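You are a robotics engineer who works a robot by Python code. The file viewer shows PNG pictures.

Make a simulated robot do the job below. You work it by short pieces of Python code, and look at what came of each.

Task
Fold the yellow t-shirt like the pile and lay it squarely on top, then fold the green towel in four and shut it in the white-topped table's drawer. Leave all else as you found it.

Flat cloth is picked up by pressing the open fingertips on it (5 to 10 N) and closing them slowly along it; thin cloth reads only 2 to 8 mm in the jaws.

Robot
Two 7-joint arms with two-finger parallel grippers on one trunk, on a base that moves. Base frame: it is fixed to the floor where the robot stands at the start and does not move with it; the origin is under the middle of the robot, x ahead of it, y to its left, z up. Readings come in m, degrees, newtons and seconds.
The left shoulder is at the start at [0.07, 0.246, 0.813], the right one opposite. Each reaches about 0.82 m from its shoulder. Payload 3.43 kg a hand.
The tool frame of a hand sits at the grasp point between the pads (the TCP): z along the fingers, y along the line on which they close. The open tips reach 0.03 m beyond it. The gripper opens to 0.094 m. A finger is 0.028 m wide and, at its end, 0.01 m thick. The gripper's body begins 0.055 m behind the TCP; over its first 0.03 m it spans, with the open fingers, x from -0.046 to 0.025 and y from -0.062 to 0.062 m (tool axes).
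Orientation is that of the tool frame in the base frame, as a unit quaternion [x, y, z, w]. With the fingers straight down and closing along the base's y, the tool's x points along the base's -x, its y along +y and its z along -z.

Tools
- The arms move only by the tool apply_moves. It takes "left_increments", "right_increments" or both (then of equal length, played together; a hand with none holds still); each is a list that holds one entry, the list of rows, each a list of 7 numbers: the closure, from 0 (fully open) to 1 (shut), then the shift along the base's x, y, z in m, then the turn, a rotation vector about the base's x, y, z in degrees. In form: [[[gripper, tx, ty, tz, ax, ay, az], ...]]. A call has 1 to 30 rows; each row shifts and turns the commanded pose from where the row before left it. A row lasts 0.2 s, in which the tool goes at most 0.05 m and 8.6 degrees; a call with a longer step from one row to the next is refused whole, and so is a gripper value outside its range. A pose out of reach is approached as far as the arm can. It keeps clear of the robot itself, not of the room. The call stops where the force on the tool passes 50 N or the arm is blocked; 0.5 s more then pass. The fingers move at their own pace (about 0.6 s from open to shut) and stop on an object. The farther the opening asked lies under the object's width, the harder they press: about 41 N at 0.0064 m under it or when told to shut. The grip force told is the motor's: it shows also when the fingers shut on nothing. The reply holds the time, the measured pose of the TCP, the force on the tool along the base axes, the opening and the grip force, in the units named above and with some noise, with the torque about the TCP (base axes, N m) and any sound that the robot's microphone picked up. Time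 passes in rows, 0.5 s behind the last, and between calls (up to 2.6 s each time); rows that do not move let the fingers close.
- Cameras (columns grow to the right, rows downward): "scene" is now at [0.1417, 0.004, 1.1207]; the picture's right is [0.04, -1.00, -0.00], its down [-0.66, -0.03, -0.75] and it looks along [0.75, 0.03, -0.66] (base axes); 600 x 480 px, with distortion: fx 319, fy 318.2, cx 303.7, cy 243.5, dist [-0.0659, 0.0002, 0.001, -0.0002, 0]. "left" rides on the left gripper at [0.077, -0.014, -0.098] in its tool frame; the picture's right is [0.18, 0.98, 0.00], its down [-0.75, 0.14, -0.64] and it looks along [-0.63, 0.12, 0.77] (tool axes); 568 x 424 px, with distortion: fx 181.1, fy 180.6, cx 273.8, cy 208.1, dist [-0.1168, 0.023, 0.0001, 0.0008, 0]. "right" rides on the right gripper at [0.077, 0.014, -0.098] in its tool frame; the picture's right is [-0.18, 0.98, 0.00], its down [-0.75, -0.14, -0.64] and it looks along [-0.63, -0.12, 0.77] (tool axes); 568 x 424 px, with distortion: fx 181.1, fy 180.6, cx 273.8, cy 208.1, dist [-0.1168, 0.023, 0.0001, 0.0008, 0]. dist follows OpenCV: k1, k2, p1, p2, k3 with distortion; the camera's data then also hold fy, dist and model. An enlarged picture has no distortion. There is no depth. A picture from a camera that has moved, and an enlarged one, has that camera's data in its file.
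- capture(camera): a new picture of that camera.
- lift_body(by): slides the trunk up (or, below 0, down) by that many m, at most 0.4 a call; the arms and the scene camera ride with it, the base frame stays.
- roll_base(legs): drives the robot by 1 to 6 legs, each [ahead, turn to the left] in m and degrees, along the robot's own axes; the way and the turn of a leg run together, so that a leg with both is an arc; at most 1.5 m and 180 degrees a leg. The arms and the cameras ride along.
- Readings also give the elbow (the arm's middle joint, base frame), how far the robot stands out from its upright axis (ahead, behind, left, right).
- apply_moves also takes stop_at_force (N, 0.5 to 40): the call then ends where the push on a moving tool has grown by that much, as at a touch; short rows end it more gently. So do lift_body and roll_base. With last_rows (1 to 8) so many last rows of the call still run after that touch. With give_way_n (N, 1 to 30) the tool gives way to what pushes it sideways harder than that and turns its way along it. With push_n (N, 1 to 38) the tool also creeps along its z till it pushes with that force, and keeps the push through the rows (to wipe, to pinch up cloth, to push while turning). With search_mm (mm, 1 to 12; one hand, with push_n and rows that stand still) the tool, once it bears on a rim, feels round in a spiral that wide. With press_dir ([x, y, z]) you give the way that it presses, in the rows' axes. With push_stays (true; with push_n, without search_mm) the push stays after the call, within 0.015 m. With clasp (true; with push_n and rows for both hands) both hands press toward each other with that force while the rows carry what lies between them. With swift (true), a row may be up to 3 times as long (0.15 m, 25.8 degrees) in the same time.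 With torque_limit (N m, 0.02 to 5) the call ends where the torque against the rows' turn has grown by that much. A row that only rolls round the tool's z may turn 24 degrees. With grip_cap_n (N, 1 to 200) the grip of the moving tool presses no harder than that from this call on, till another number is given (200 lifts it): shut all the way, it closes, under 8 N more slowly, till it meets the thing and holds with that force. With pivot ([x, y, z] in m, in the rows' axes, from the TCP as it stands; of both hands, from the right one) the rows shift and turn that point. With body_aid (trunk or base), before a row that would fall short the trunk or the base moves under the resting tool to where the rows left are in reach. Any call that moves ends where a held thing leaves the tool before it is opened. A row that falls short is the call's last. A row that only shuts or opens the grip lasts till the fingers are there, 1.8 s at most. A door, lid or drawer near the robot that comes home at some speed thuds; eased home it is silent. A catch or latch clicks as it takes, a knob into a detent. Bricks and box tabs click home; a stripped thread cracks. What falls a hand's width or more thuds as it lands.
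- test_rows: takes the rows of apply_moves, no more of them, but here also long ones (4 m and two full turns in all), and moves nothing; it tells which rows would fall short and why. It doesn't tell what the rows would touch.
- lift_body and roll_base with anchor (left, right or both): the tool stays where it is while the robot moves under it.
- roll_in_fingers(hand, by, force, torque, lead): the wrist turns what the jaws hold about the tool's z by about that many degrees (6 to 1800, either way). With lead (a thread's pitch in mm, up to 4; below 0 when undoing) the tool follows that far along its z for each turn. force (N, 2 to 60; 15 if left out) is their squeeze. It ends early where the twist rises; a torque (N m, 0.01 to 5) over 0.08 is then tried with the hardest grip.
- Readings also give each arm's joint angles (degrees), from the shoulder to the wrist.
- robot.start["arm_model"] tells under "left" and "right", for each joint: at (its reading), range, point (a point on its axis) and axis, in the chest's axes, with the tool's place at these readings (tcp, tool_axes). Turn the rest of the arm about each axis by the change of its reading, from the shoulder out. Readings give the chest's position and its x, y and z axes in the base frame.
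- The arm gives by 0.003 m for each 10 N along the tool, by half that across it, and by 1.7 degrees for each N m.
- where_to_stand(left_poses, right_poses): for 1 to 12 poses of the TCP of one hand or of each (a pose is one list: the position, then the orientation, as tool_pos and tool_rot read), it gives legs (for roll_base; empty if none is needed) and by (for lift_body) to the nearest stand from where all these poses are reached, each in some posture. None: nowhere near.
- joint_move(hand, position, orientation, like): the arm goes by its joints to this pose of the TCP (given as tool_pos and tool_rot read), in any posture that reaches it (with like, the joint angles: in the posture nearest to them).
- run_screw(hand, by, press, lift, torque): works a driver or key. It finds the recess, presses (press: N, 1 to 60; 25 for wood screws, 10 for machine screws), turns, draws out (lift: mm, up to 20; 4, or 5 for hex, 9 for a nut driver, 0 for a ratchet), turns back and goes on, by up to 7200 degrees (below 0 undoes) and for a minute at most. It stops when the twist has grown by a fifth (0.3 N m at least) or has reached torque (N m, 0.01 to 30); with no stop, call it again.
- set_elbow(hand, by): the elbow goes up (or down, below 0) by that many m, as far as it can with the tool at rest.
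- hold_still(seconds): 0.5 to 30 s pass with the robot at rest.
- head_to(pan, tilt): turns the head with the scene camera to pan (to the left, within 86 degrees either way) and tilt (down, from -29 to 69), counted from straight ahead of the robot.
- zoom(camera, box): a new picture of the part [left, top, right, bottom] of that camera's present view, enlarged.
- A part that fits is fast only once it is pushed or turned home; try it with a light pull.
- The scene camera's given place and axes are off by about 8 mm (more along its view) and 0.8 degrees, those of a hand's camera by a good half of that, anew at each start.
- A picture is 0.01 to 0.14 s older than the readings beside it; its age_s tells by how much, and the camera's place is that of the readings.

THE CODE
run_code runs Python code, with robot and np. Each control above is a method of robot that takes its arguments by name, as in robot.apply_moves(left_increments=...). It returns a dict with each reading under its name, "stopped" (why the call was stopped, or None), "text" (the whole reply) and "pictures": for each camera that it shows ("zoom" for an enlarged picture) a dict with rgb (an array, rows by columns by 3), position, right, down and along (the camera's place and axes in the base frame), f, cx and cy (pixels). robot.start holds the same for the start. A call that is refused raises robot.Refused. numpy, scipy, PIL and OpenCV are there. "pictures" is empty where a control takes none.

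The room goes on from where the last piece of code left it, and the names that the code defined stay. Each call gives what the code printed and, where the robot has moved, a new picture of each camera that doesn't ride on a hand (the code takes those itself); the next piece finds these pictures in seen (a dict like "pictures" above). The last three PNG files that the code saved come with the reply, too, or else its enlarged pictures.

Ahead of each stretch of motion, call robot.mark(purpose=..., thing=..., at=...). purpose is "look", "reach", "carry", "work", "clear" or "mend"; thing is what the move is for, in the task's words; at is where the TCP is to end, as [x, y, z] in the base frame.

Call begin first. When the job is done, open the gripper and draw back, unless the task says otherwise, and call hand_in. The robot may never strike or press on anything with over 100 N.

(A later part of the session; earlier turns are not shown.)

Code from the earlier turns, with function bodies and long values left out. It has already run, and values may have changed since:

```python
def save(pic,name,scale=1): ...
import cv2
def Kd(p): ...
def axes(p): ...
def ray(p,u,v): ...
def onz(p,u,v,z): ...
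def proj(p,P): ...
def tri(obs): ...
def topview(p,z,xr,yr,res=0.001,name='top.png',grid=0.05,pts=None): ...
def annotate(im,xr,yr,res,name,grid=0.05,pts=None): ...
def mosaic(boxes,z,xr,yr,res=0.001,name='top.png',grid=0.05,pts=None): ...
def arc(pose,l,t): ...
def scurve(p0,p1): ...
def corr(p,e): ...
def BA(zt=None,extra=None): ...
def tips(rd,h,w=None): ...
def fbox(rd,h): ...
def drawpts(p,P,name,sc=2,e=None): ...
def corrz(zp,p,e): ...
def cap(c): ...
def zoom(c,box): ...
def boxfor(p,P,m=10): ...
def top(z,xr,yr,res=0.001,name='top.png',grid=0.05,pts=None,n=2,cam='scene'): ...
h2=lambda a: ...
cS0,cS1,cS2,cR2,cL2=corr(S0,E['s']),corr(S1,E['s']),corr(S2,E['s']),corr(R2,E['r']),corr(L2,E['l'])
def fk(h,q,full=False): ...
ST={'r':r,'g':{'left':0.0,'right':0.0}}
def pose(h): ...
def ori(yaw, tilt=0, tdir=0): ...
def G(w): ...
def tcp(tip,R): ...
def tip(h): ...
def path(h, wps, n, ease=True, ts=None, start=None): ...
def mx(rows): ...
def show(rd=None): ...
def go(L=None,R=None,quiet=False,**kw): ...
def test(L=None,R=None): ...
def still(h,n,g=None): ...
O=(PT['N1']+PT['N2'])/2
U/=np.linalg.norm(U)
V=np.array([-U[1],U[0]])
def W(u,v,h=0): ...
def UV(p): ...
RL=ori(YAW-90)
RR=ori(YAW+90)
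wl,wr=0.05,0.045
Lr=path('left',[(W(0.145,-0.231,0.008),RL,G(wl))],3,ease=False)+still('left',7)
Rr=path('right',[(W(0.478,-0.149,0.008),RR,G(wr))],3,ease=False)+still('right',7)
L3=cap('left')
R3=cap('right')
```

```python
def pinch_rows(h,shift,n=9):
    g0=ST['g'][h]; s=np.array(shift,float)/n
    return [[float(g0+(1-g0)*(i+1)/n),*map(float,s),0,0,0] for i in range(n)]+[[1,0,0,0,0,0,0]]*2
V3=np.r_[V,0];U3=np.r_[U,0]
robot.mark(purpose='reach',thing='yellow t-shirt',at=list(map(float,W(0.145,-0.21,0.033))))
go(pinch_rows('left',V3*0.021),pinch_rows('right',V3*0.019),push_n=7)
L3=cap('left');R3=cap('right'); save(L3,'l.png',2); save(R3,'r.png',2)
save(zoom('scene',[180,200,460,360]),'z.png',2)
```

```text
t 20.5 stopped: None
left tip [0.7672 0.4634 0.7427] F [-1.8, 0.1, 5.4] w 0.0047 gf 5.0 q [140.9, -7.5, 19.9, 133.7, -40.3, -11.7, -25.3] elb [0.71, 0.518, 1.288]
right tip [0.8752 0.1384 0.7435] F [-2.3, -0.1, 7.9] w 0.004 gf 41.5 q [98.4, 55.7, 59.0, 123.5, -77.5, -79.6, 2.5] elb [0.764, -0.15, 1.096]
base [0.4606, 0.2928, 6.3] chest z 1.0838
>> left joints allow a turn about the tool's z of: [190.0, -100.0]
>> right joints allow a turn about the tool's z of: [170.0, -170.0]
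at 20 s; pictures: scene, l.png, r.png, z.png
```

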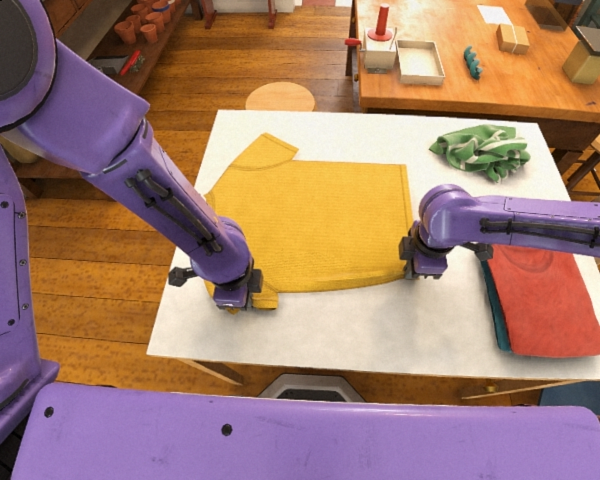

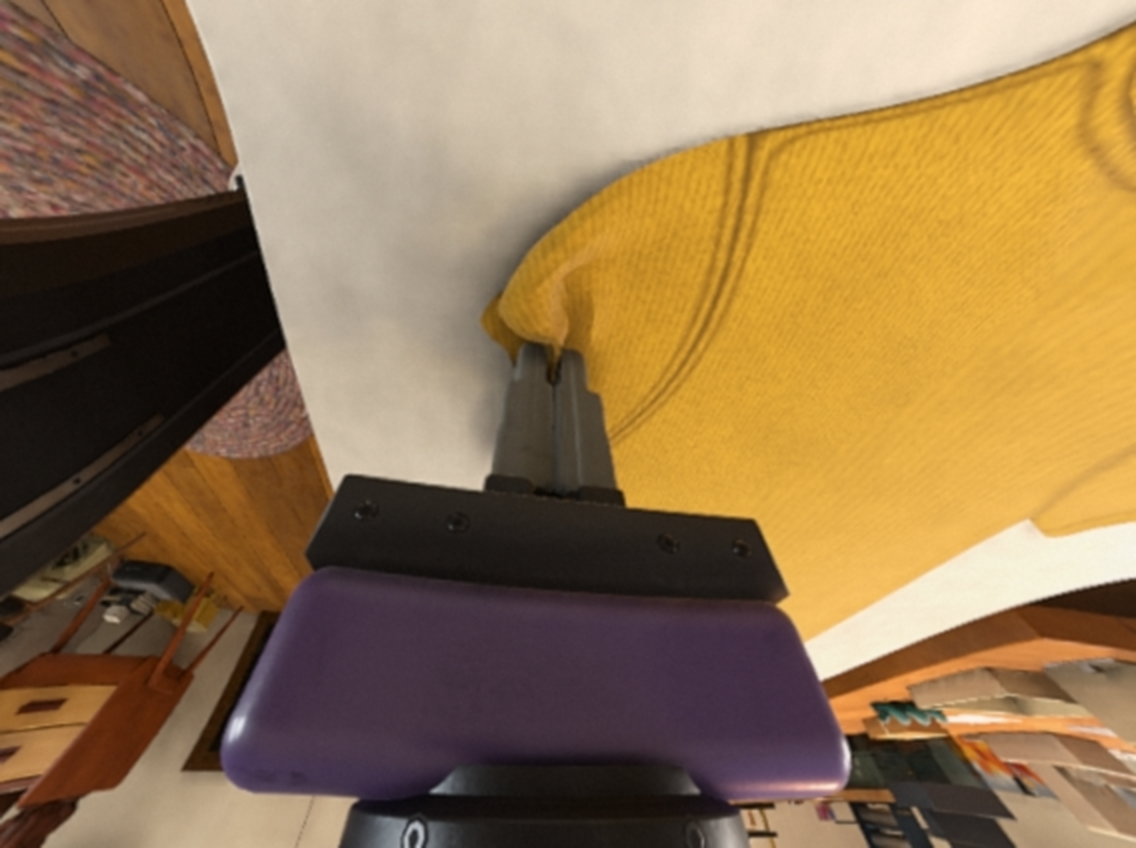

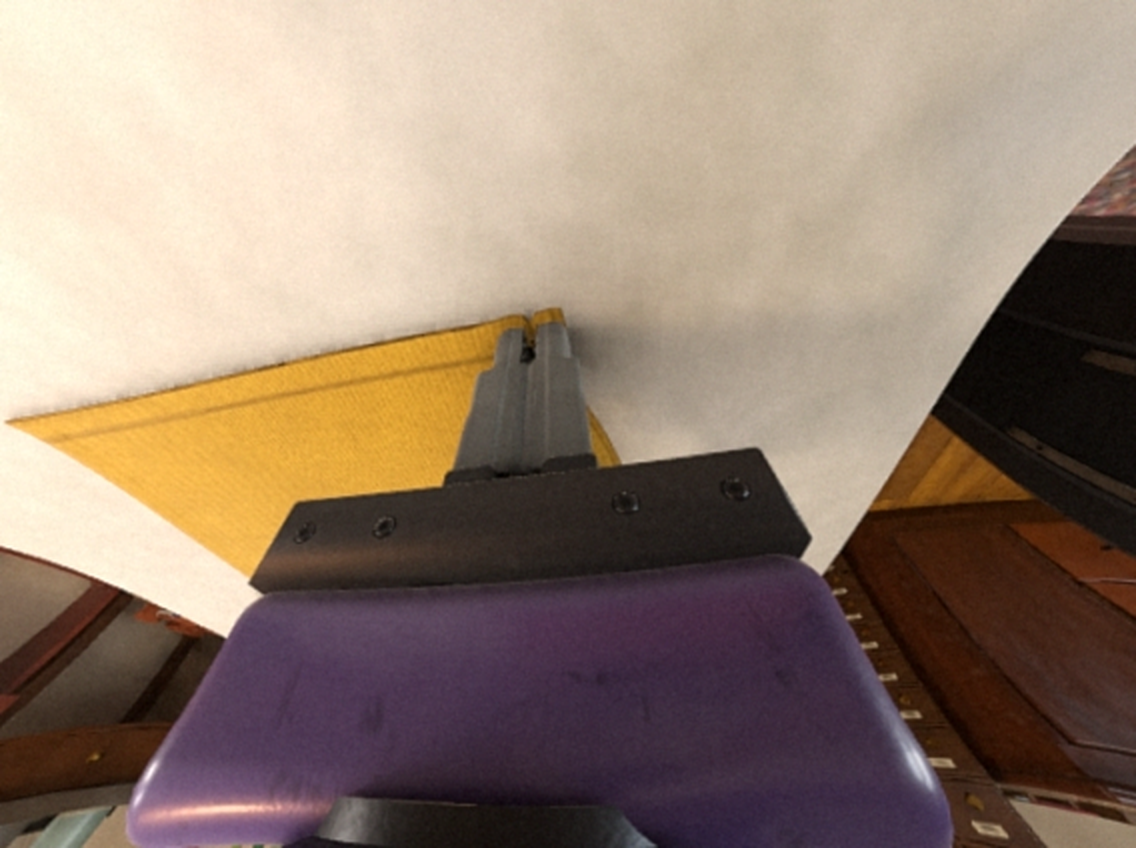

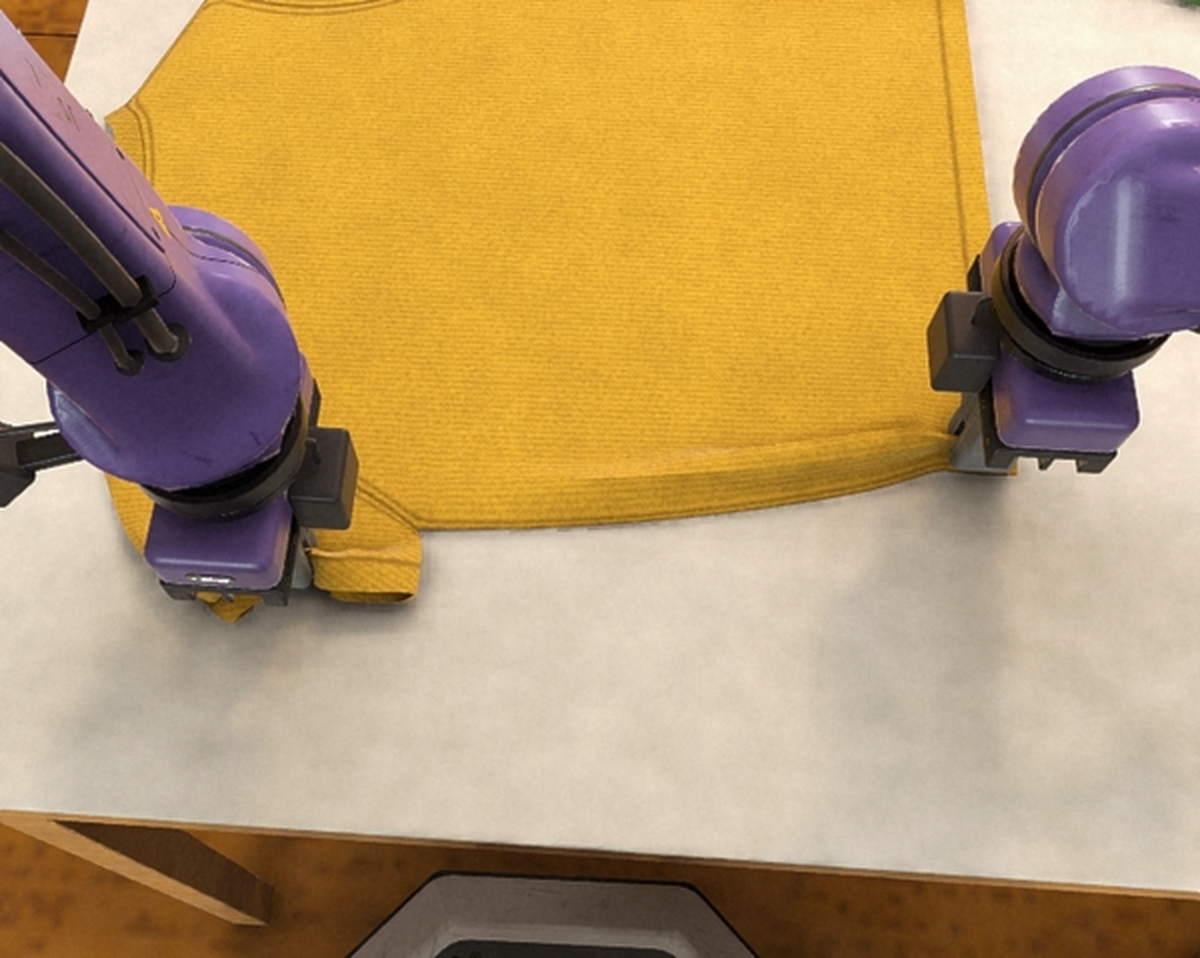

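```python
ZT=0.742
robot.mark(purpose='work',thing='yellow t-shirt',at=list(map(float,W(0.146,0.0,0.045))))
Lr=path('left',[(W(0.146,-0.19,0.04),RL,1),(W(0.146,-0.14,0.078),RL,1),(W(0.146,-0.075,0.082),RL,1)],10)
Rr=path('right',[(W(0.478,-0.125,0.014),RR,1),(W(0.478,-0.11,0.026),RR,1),(W(0.478,-0.092,0.03),RR,1)],10)
go(Lr,Rr)
def views(box=[170,120,470,360]):
    save(cap('left'),'l.png',1.5); save(cap('right'),'r.png',1.5); save(zoom('scene',box),'z.png',2)
views()
```

```text
t 22.8 stopped: None
left tip [0.9052 0.4736 0.8214] F [-0.6, -0.3, -0.2] w 0.0032 gf 40.7 q [138.7, 9.6, 25.0, 110.0, -25.9, -46.6, -35.0] elb [0.709, 0.602, 1.282]
right tip [0.9164 0.1415 0.77  ] F [-0.1, 0.3, -0.2] w 0.004 gf 41.1 q [101.8, 52.6, 60.9, 116.4, -68.8, -82.0, -2.8] elb [0.774, -0.138, 1.11]
base [0.4606, 0.2928, 6.3] chest z 1.0838
>> left joints allow a turn about the tool's z of: [170.0, -120.0]
>> right joints allow a turn about the tool's z of: [260.0, -170.0]
at 23 s; pictures: scene, l.png, r.png, z.png
```

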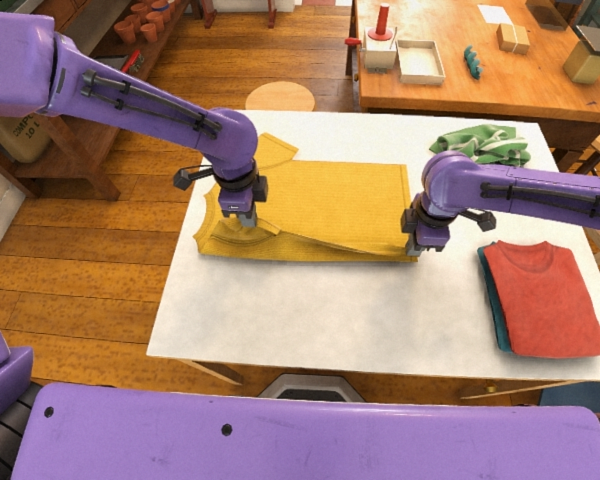

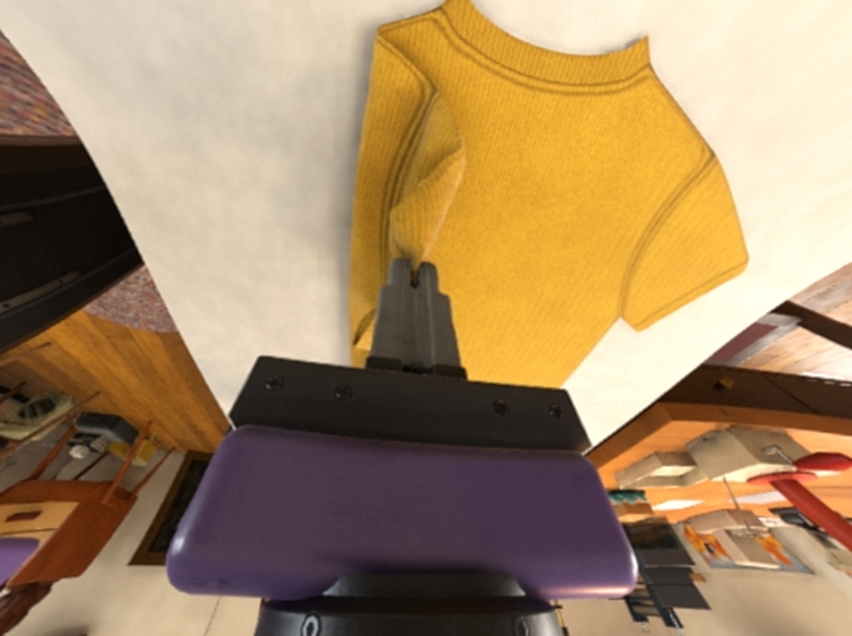

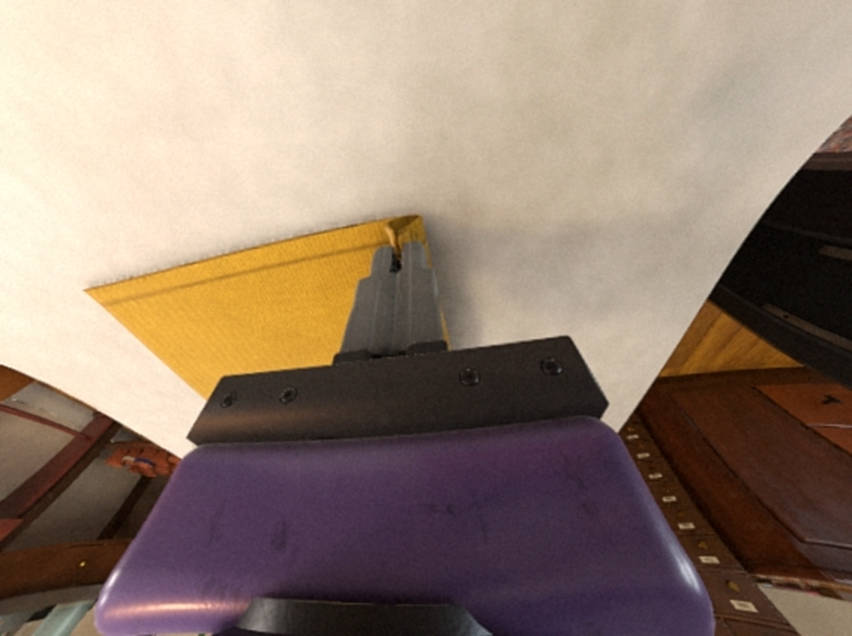

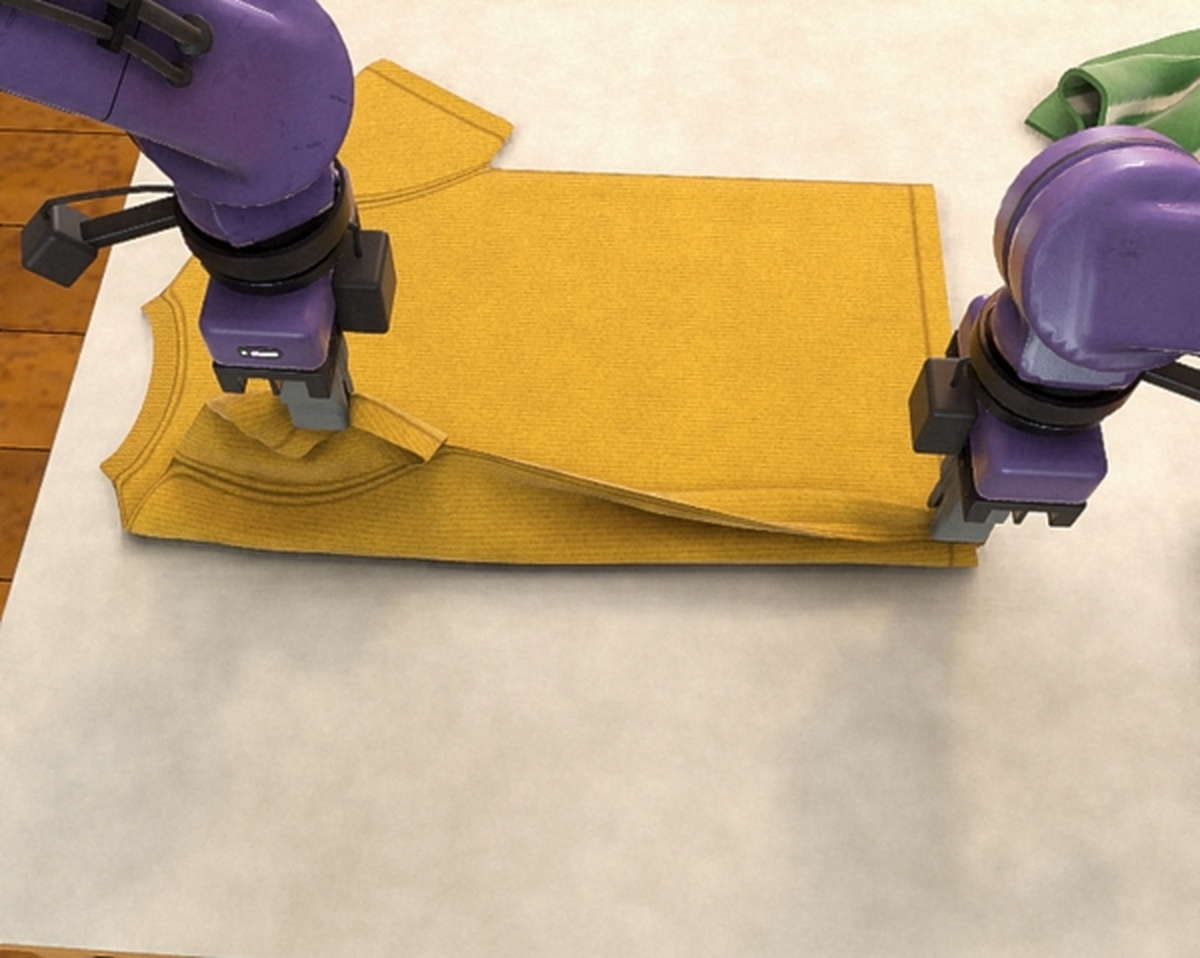

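```python
def topuv(h,ur,vr,res=0.0007,name='top.png',cam='scene',n=2,grid=0.05,pts=None,pic=None):
    # top view in the shirt's frame: x'=v, y'=-u
    Rz=np.array([V3,-U3,[0,0,1]]); o=np.r_[O,0]
    def tf(p):
        q=dict(p); q['position']=Rz@(np.array(p['position'])-o)
        for k in('right','down','along'): q[k]=Rz@np.array(p[k])
        return q
    xr=vr; yr=(-ur[1],-ur[0]); z=ZT+h
    p=tf(pic or cap(cam)); base=topview(p,z,xr,yr,res,None)
    xs=np.linspace(*xr,n+1); ys=np.linspace(*yr,n+1)
    for i in range(n if pic is None else 0):
      for j in range(n):
        b=boxfor(p,[[x,y,z] for x in xs[i:i+2] for y in ys[j:j+2]],4)
        if b[2]-b[0]<10 or b[3]-b[1]<10: continue
        zz=tf(zoom(cam,b)); im=topview(zz,z,xr,yr,res,None)
        w=dict(zz); w['rgb']=np.full_like(zz['rgb'],255)
        m=cv2.erode((topview(w,z,xr,yr,res,None)[...,0]>254).astype(np.uint8),np.ones((5,5)))>0
        base[m]=im[m]
    return annotate(base,xr,yr,res,name,grid,None if pts is None else [(q[1],-q[0]) for q in pts])
_=topuv(0.005,(-0.08,0.6),(-0.25,0.32),0.0006)
```

```text
at 23 s; pictures: top.png
```

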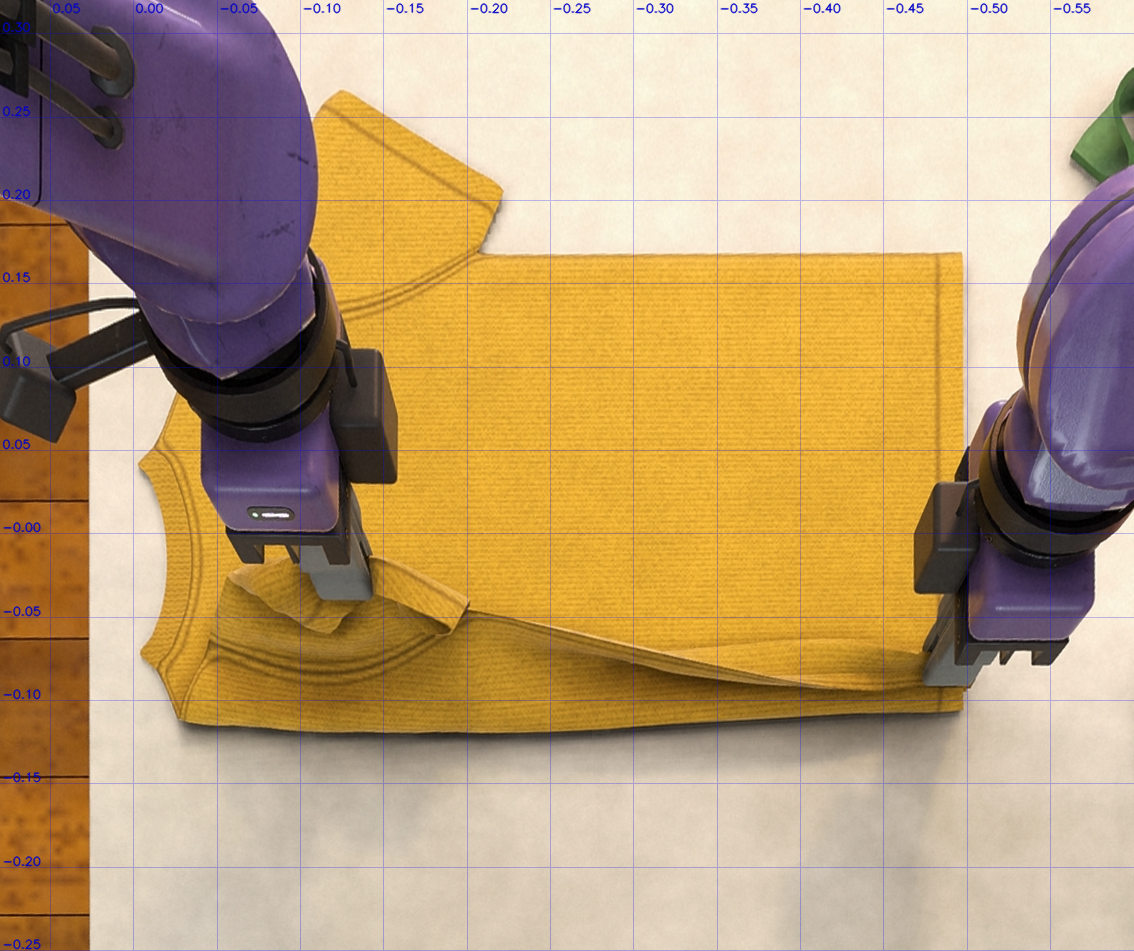

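```python
Lr=path('left',[(W(0.146,-0.035,0.055),RL,1),(W(0.146,-0.006,0.016),RL,1)],7)
Rr=path('right',[(W(0.478,-0.087,0.024),RR,1),(W(0.478,-0.082,0.016),RR,1)],7)
go(Lr,Rr,quiet=True)
robot.mark(purpose='clear',thing='yellow t-shirt',at=list(map(float,W(0.146,0.035,0.046))))
Lr=path('left',[(W(0.146,0.03,0.016),RL,G(0.07))],5,ease=False)
Rr=path('right',[(W(0.478,-0.047,0.016),RR,G(0.07))],5,ease=False)
go(Lr,Rr)
views()
```

```text
t 26.6 stopped: None
left tip [1.0087 0.482  0.758 ] F [-0.1, 0.3, -0.1] w 0.0704 gf 0.0 q [116.4, 6.7, 26.9, 79.4, -23.3, -54.8, -41.7] elb [0.771, 0.593, 1.189]
right tip [0.9599 0.1453 0.758 ] F [-0.4, -0.1, -0.2] w 0.0698 gf 0.1 q [97.6, 47.9, 63.8, 105.3, -66.8, -81.3, -9.3] elb [0.791, -0.119, 1.099]
base [0.4606, 0.2928, 6.3] chest z 1.084
>> left joints allow a turn about the tool's z of: [150.0, -170.0]
>> right joints allow a turn about the tool's z of: [260.0, -170.0]
at 27 s; pictures: scene, l.png, r.png, z.png
```

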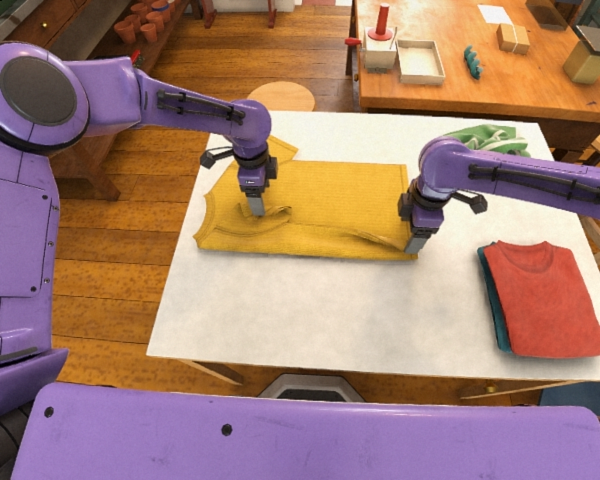

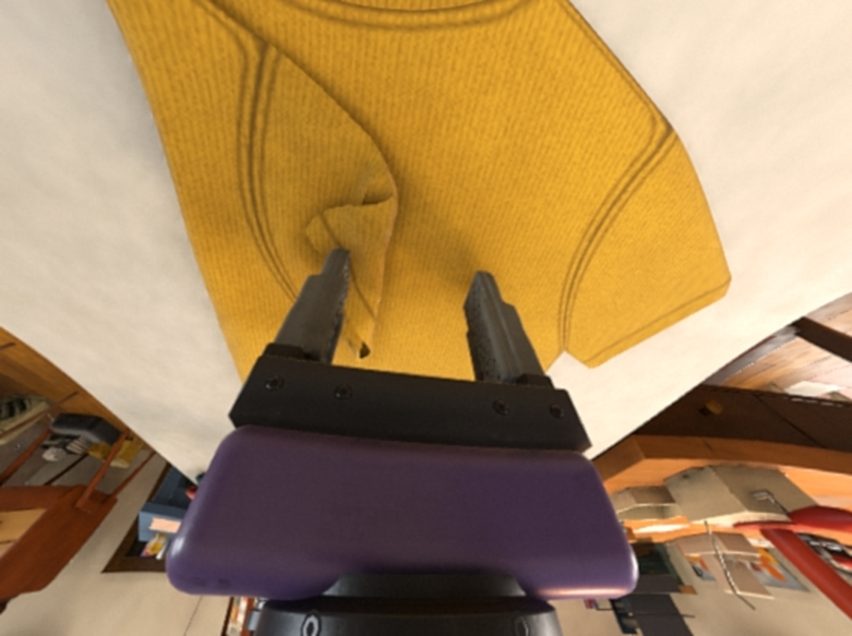

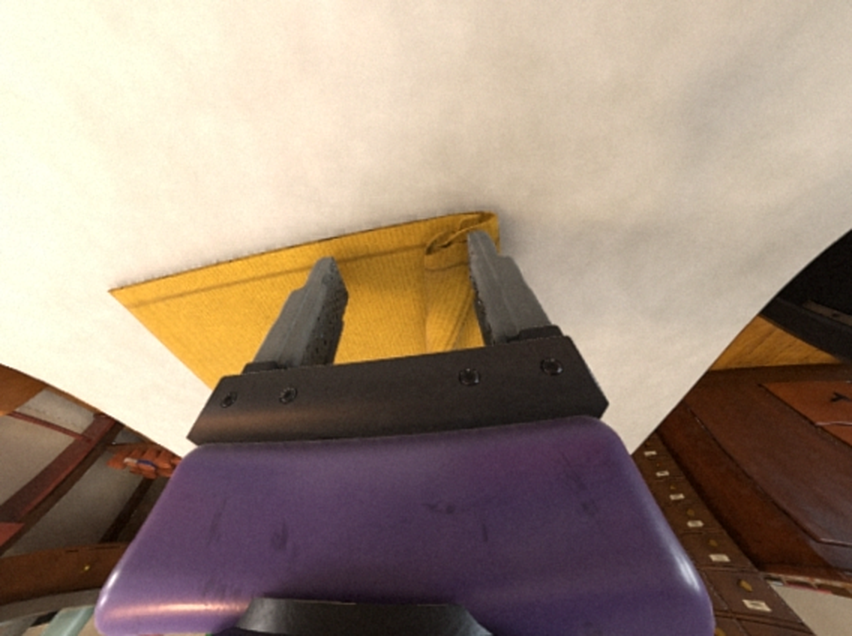

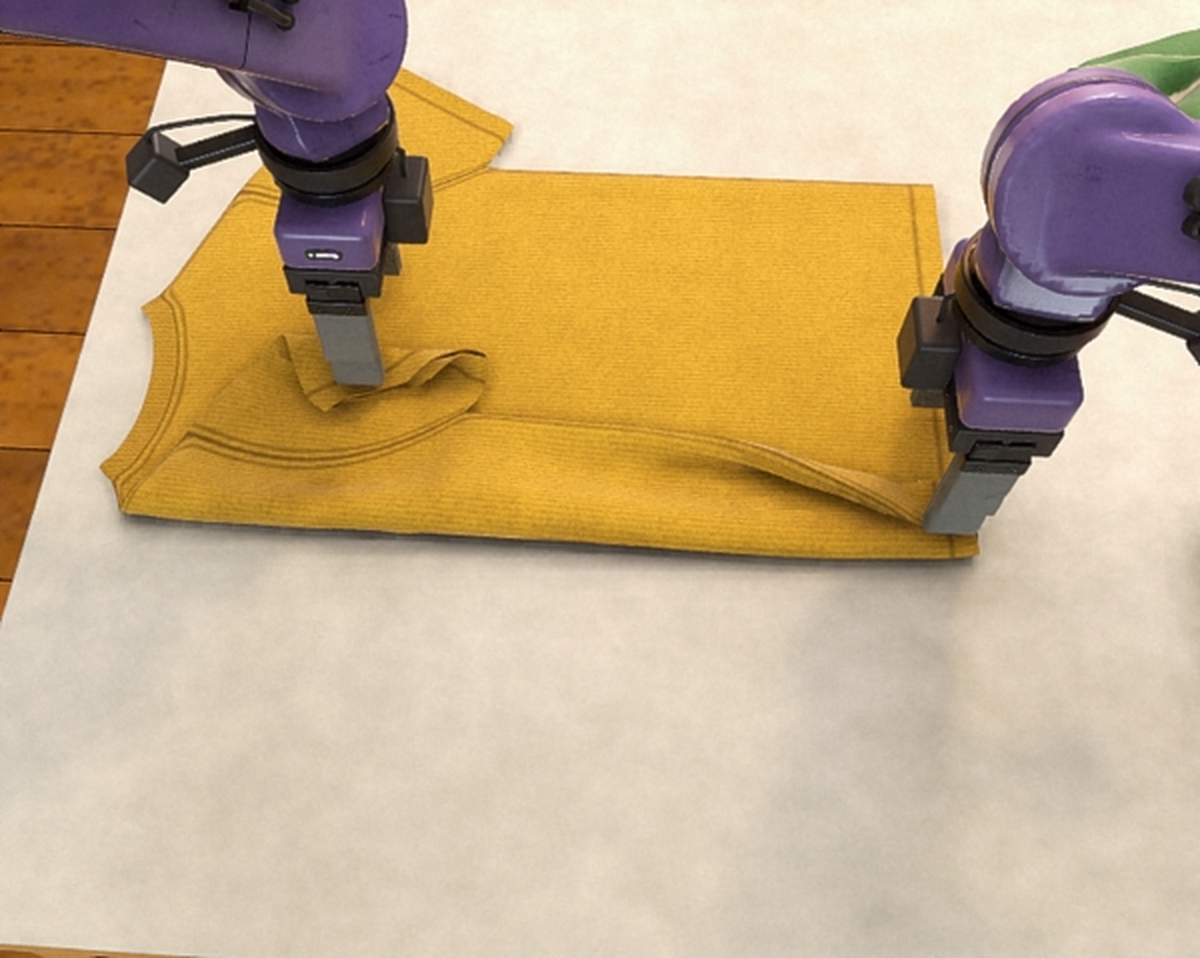

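```python
robot.mark(purpose='work',thing='yellow t-shirt',at=list(map(float,W(0.146,0.12,0.043))))
Lr=path('left',[(W(0.146,0.036,0.012),RL,G(0.07)),(W(0.146,0.115,0.012),RL,G(0.07))],10,ts=np.array([1.5,10]))
Rr=path('right',[(W(0.478,-0.043,0.012),RR,G(0.07)),(W(0.478,0.022,0.012),RR,G(0.07))],10,ts=np.array([1.5,10]))
go(Lr,Rr)
views()
```

```text
t 29.1 stopped: None
left tip [1.0926 0.4906 0.7546] F [-0.2, 0.3, 0.2] w 0.0704 gf 0.0 q [99.7, 0.6, 30.7, 43.8, -14.5, -73.6, -47.5] elb [0.794, 0.563, 1.109]
right tip [1.0281 0.1513 0.7538] F [-0.1, 0.5, 0.3] w 0.0698 gf 0.1 q [93.9, 39.2, 66.7, 87.4, -62.4, -82.2, -18.3] elb [0.815, -0.081, 1.09]
base [0.4606, 0.2928, 6.3] chest z 1.0848
>> left joints allow a turn about the tool's z of: [140.0, -240.0]
>> right joints allow a turn about the tool's z of: [260.0, -160.0]
at 29 s; pictures: scene, l.png, r.png, z.png
```

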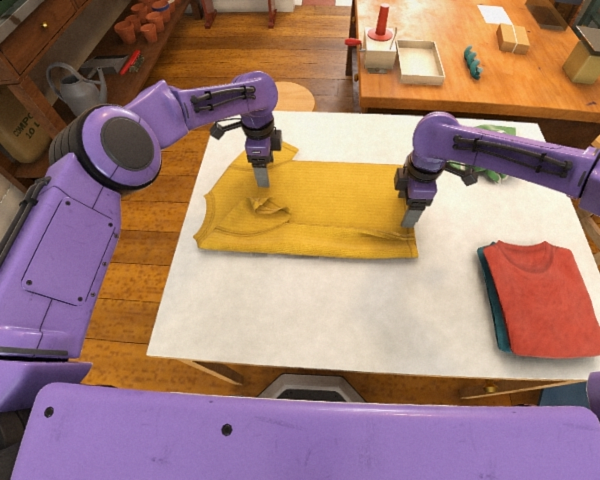

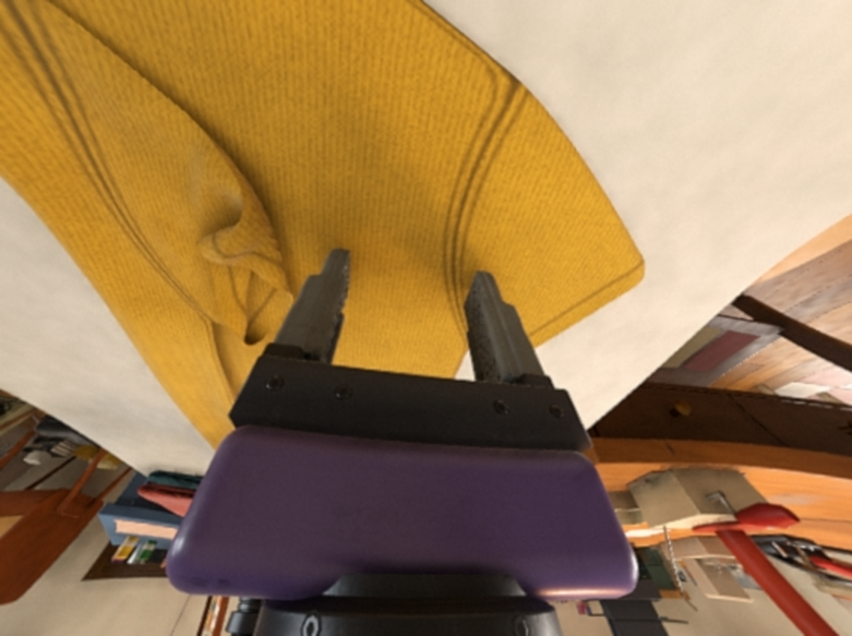

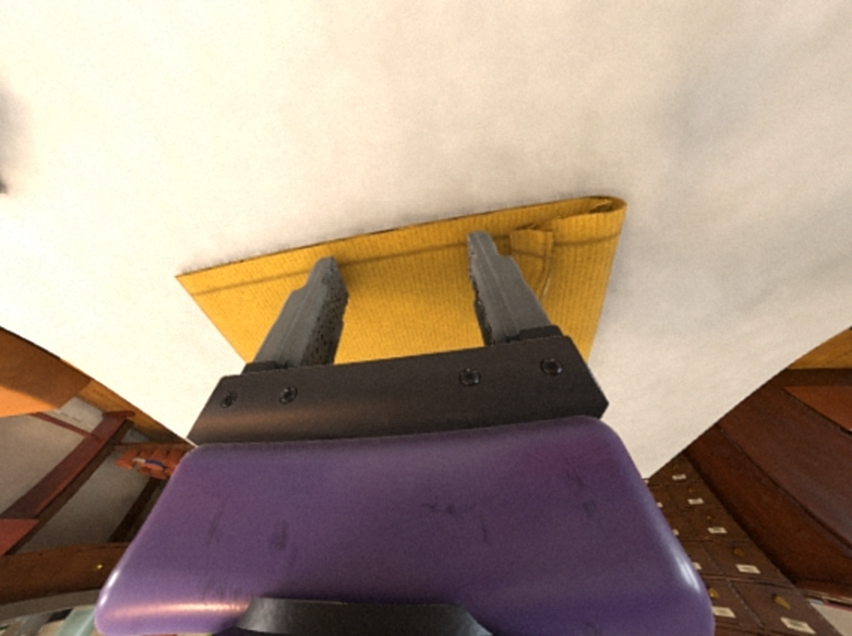

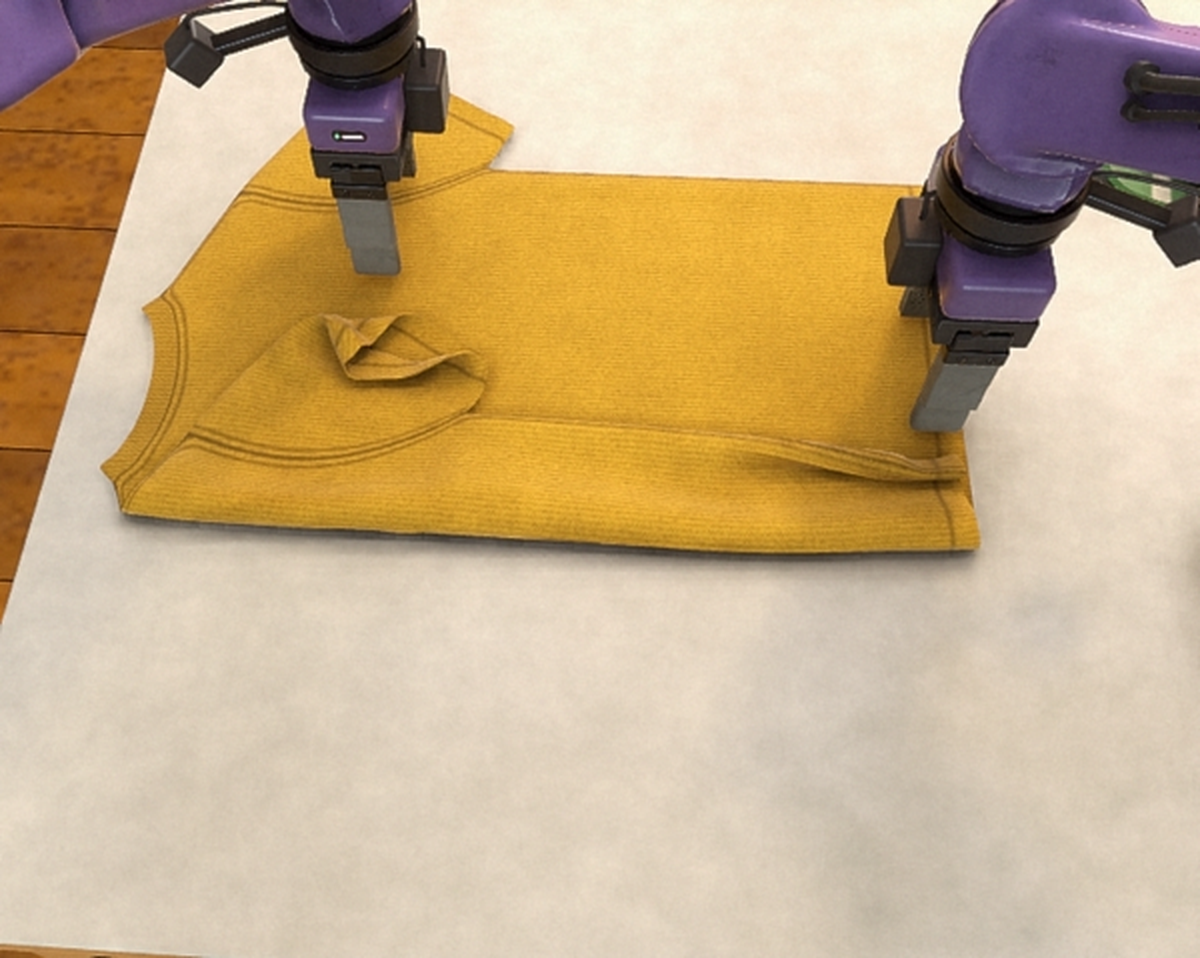

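```python
_=topuv(0.005,(-0.08,0.6),(-0.2,0.32),0.0006)
save(zoom('scene',[235,180,305,235]),'z.png',1.7)
save(zoom('left',[100,90,240,260]),'l.png',1.7)
```

```text
at 29 s; pictures: top.png, z.png, l.png
```

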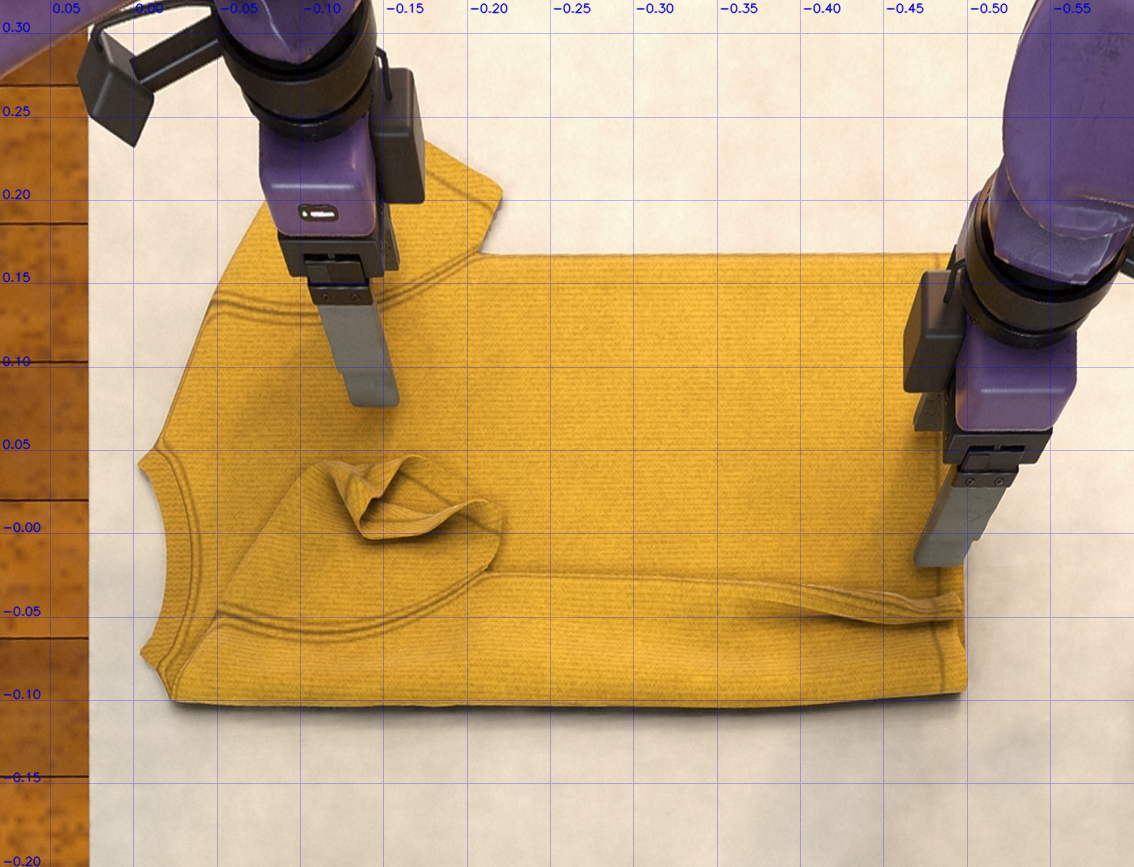

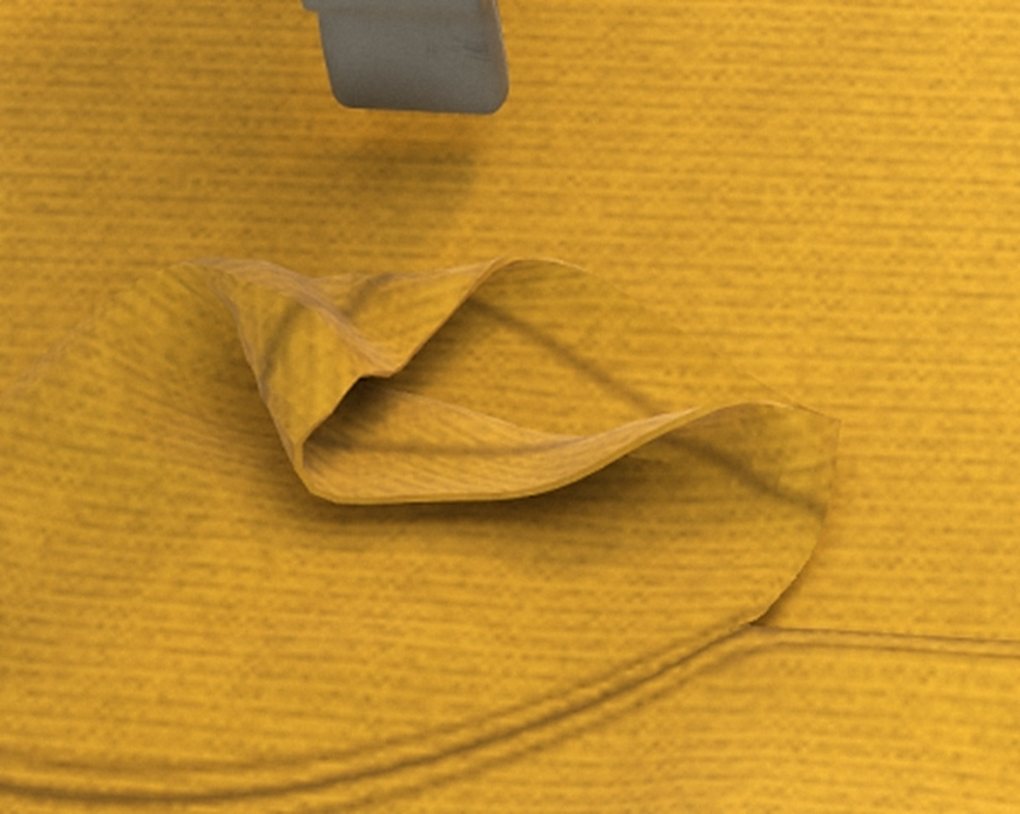

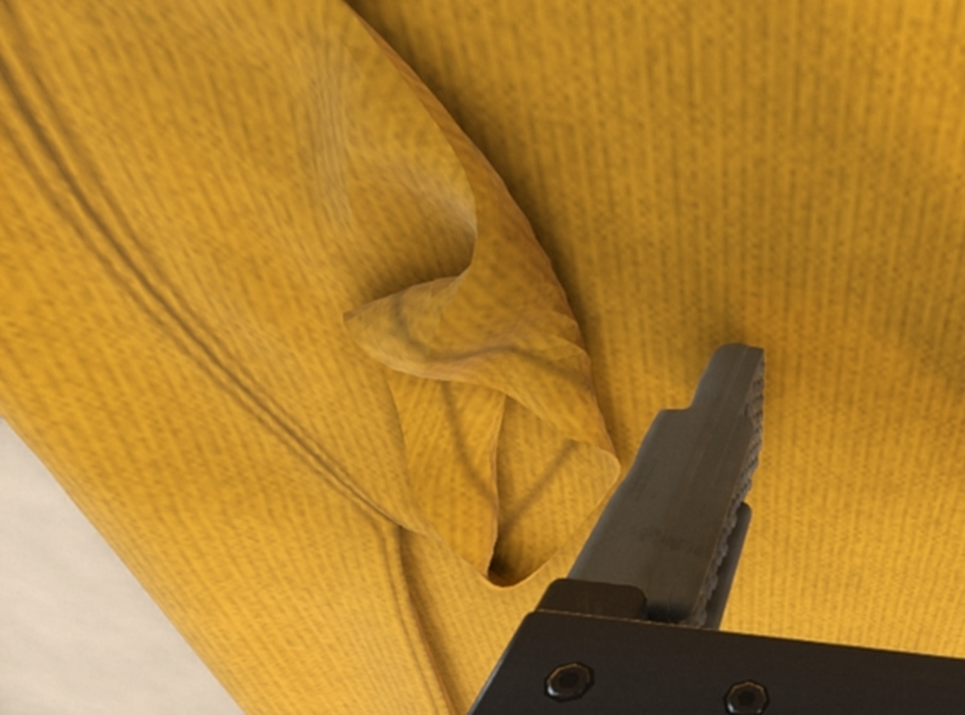

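```python
robot.mark(purpose='mend',thing='yellow t-shirt',at=list(map(float,W(0.14,0.112,0.036))))
g7=G(0.07)
Lr=path('left',[(W(0.143,0.085,0.04),RL,g7),(W(0.14,0.025,0.04),RL,g7),(W(0.14,0.008,0.012),RL,g7)],8)
Rr=path('right',[(W(0.478,0.01,0.028),RR,g7),(W(0.476,-0.018,0.028),RR,g7),(W(0.476,-0.027,0.012),RR,g7)],8)
go(Lr,Rr,quiet=True)
Lr=path('left',[(W(0.14,0.012,0.0055),RL,g7),(W(0.14,0.112,0.005),RL,g7)],12,ts=np.array([1.5,10]))
Rr=path('right',[(W(0.476,-0.025,0.0055),RR,g7),(W(0.476,0.028,0.005),RR,g7)],12,ts=np.array([1.5,10]))
go(Lr,Rr)
views()
```

```text
t 33.9 stopped: None
left tip [1.0894 0.4958 0.7471] F [-0.6, 0.4, 0.4] w 0.0704 gf 0.1 q [100.0, 1.5, 30.5, 45.6, -15.5, -72.0, -48.4] elb [0.793, 0.567, 1.108]
right tip [1.0339 0.1532 0.7469] F [-0.4, 0.6, 1.0] w 0.0698 gf 0.1 q [94.0, 37.8, 65.5, 85.1, -61.3, -80.6, -20.3] elb [0.818, -0.075, 1.088]
base [0.4606, 0.2928, 6.3] chest z 1.0828
>> left joints allow a turn about the tool's z of: [130.0, -240.0]
>> right joints allow a turn about the tool's z of: [260.0, -160.0]
at 34 s; pictures: scene, l.png, r.png, z.png
```

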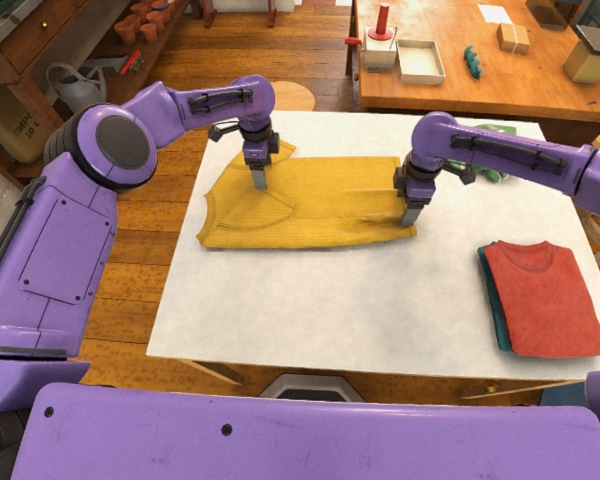

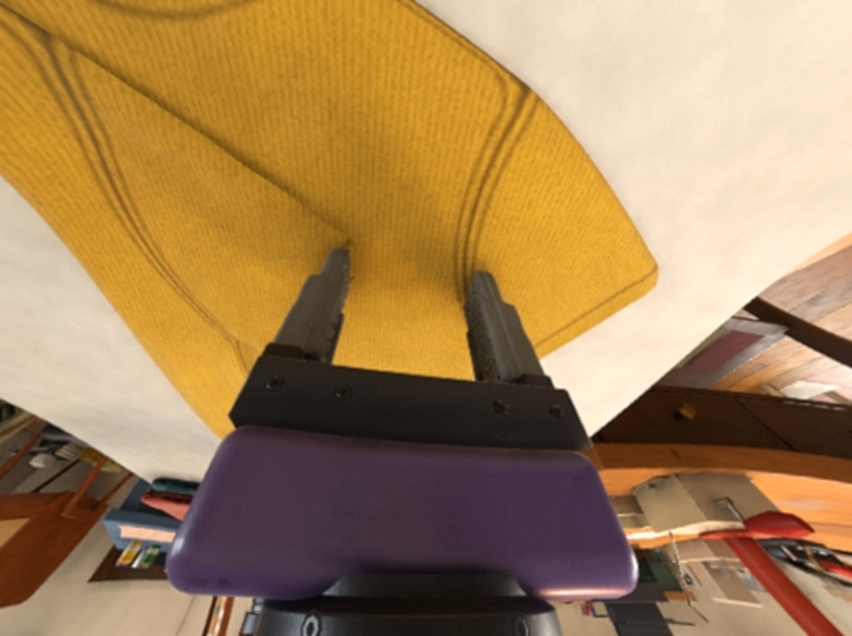

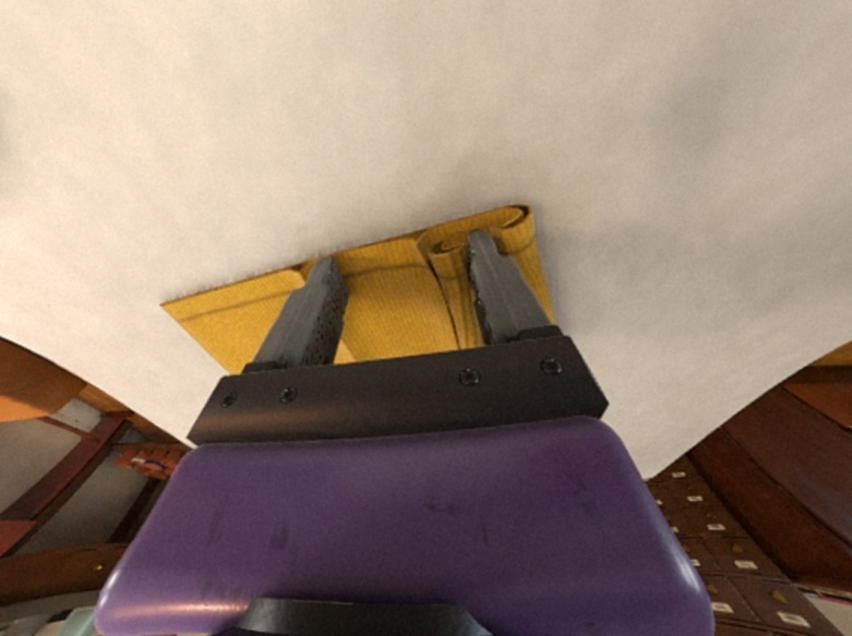

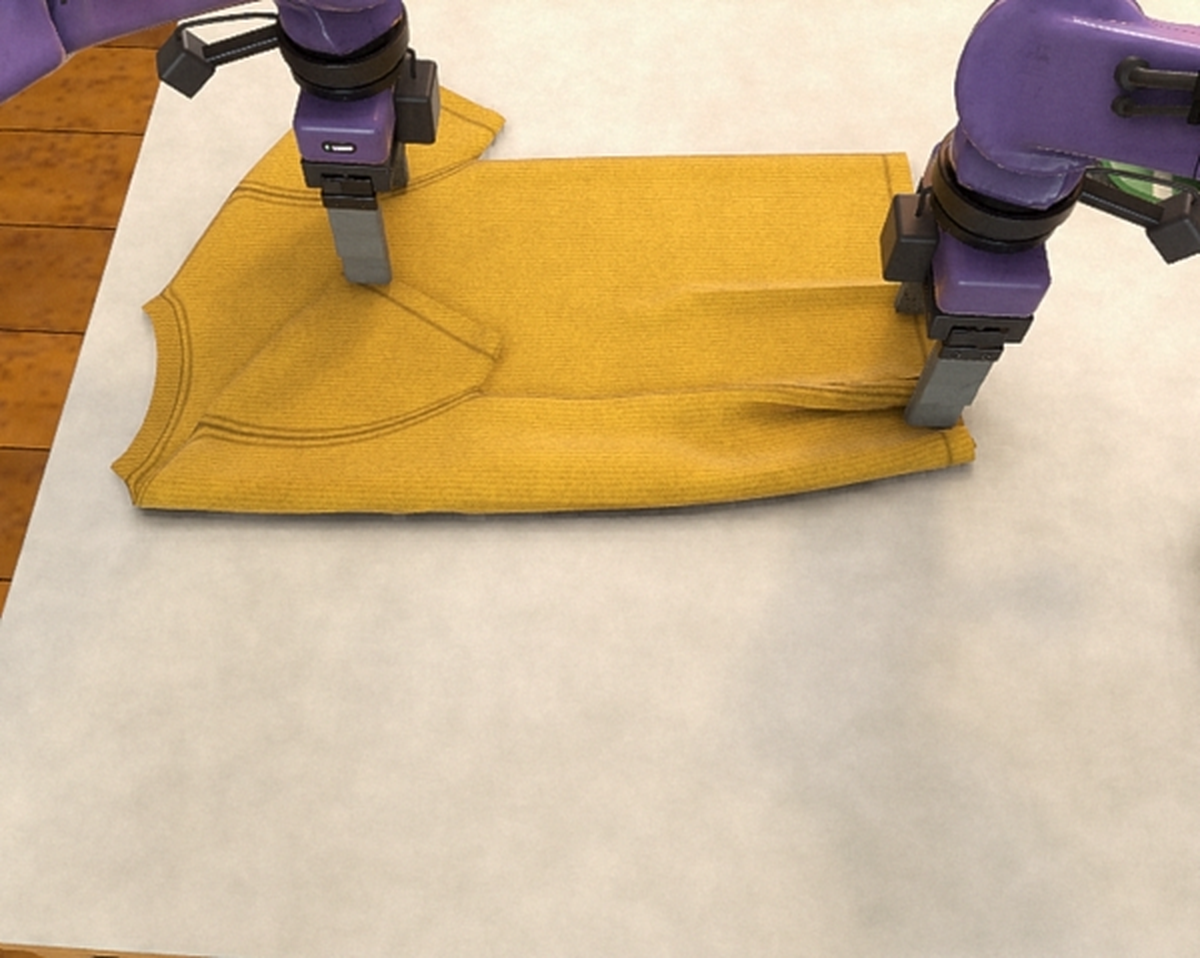

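```python
robot.mark(purpose='mend',thing='yellow t-shirt',at=list(map(float,W(0.476,-0.022,0.034))))
Lr=path('left',[(W(0.135,0.10,0.025),RL,g7),(W(0.11,-0.01,0.025),RL,g7),(W(0.105,-0.025,0.004),RL,g7)],10)
Rr=path('right',[(W(0.476,0.027,0.004),RR,g7),(W(0.478,-0.02,0.004),RR,g7)],10,ts=np.array([1.5,10]))
go(Lr,Rr)
_=topuv(0.005,(-0.08,0.6),(-0.2,0.32),0.0006)
```

```text
t 36.3 stopped: None
left tip [0.9498 0.5188 0.7464] F [0.8, -0.1, 1.2] w 0.0704 gf 0.2 q [123.2, 12.1, 21.5, 96.4, -31.1, -43.6, -41.6] elb [0.751, 0.621, 1.218]
right tip [0.987  0.1482 0.746 ] F [1.0, 0.9, 2.7] w 0.0698 gf 0.0 q [95.8, 43.6, 63.6, 97.8, -66.0, -79.7, -13.2] elb [0.803, -0.101, 1.094]
base [0.4606, 0.2928, 6.3] chest z 1.0844
>> left joints allow a turn about the tool's z of: [160.0, -180.0]
>> right joints allow a turn about the tool's z of: [260.0, -160.0]
at 36 s; pictures: scene, top.png
```

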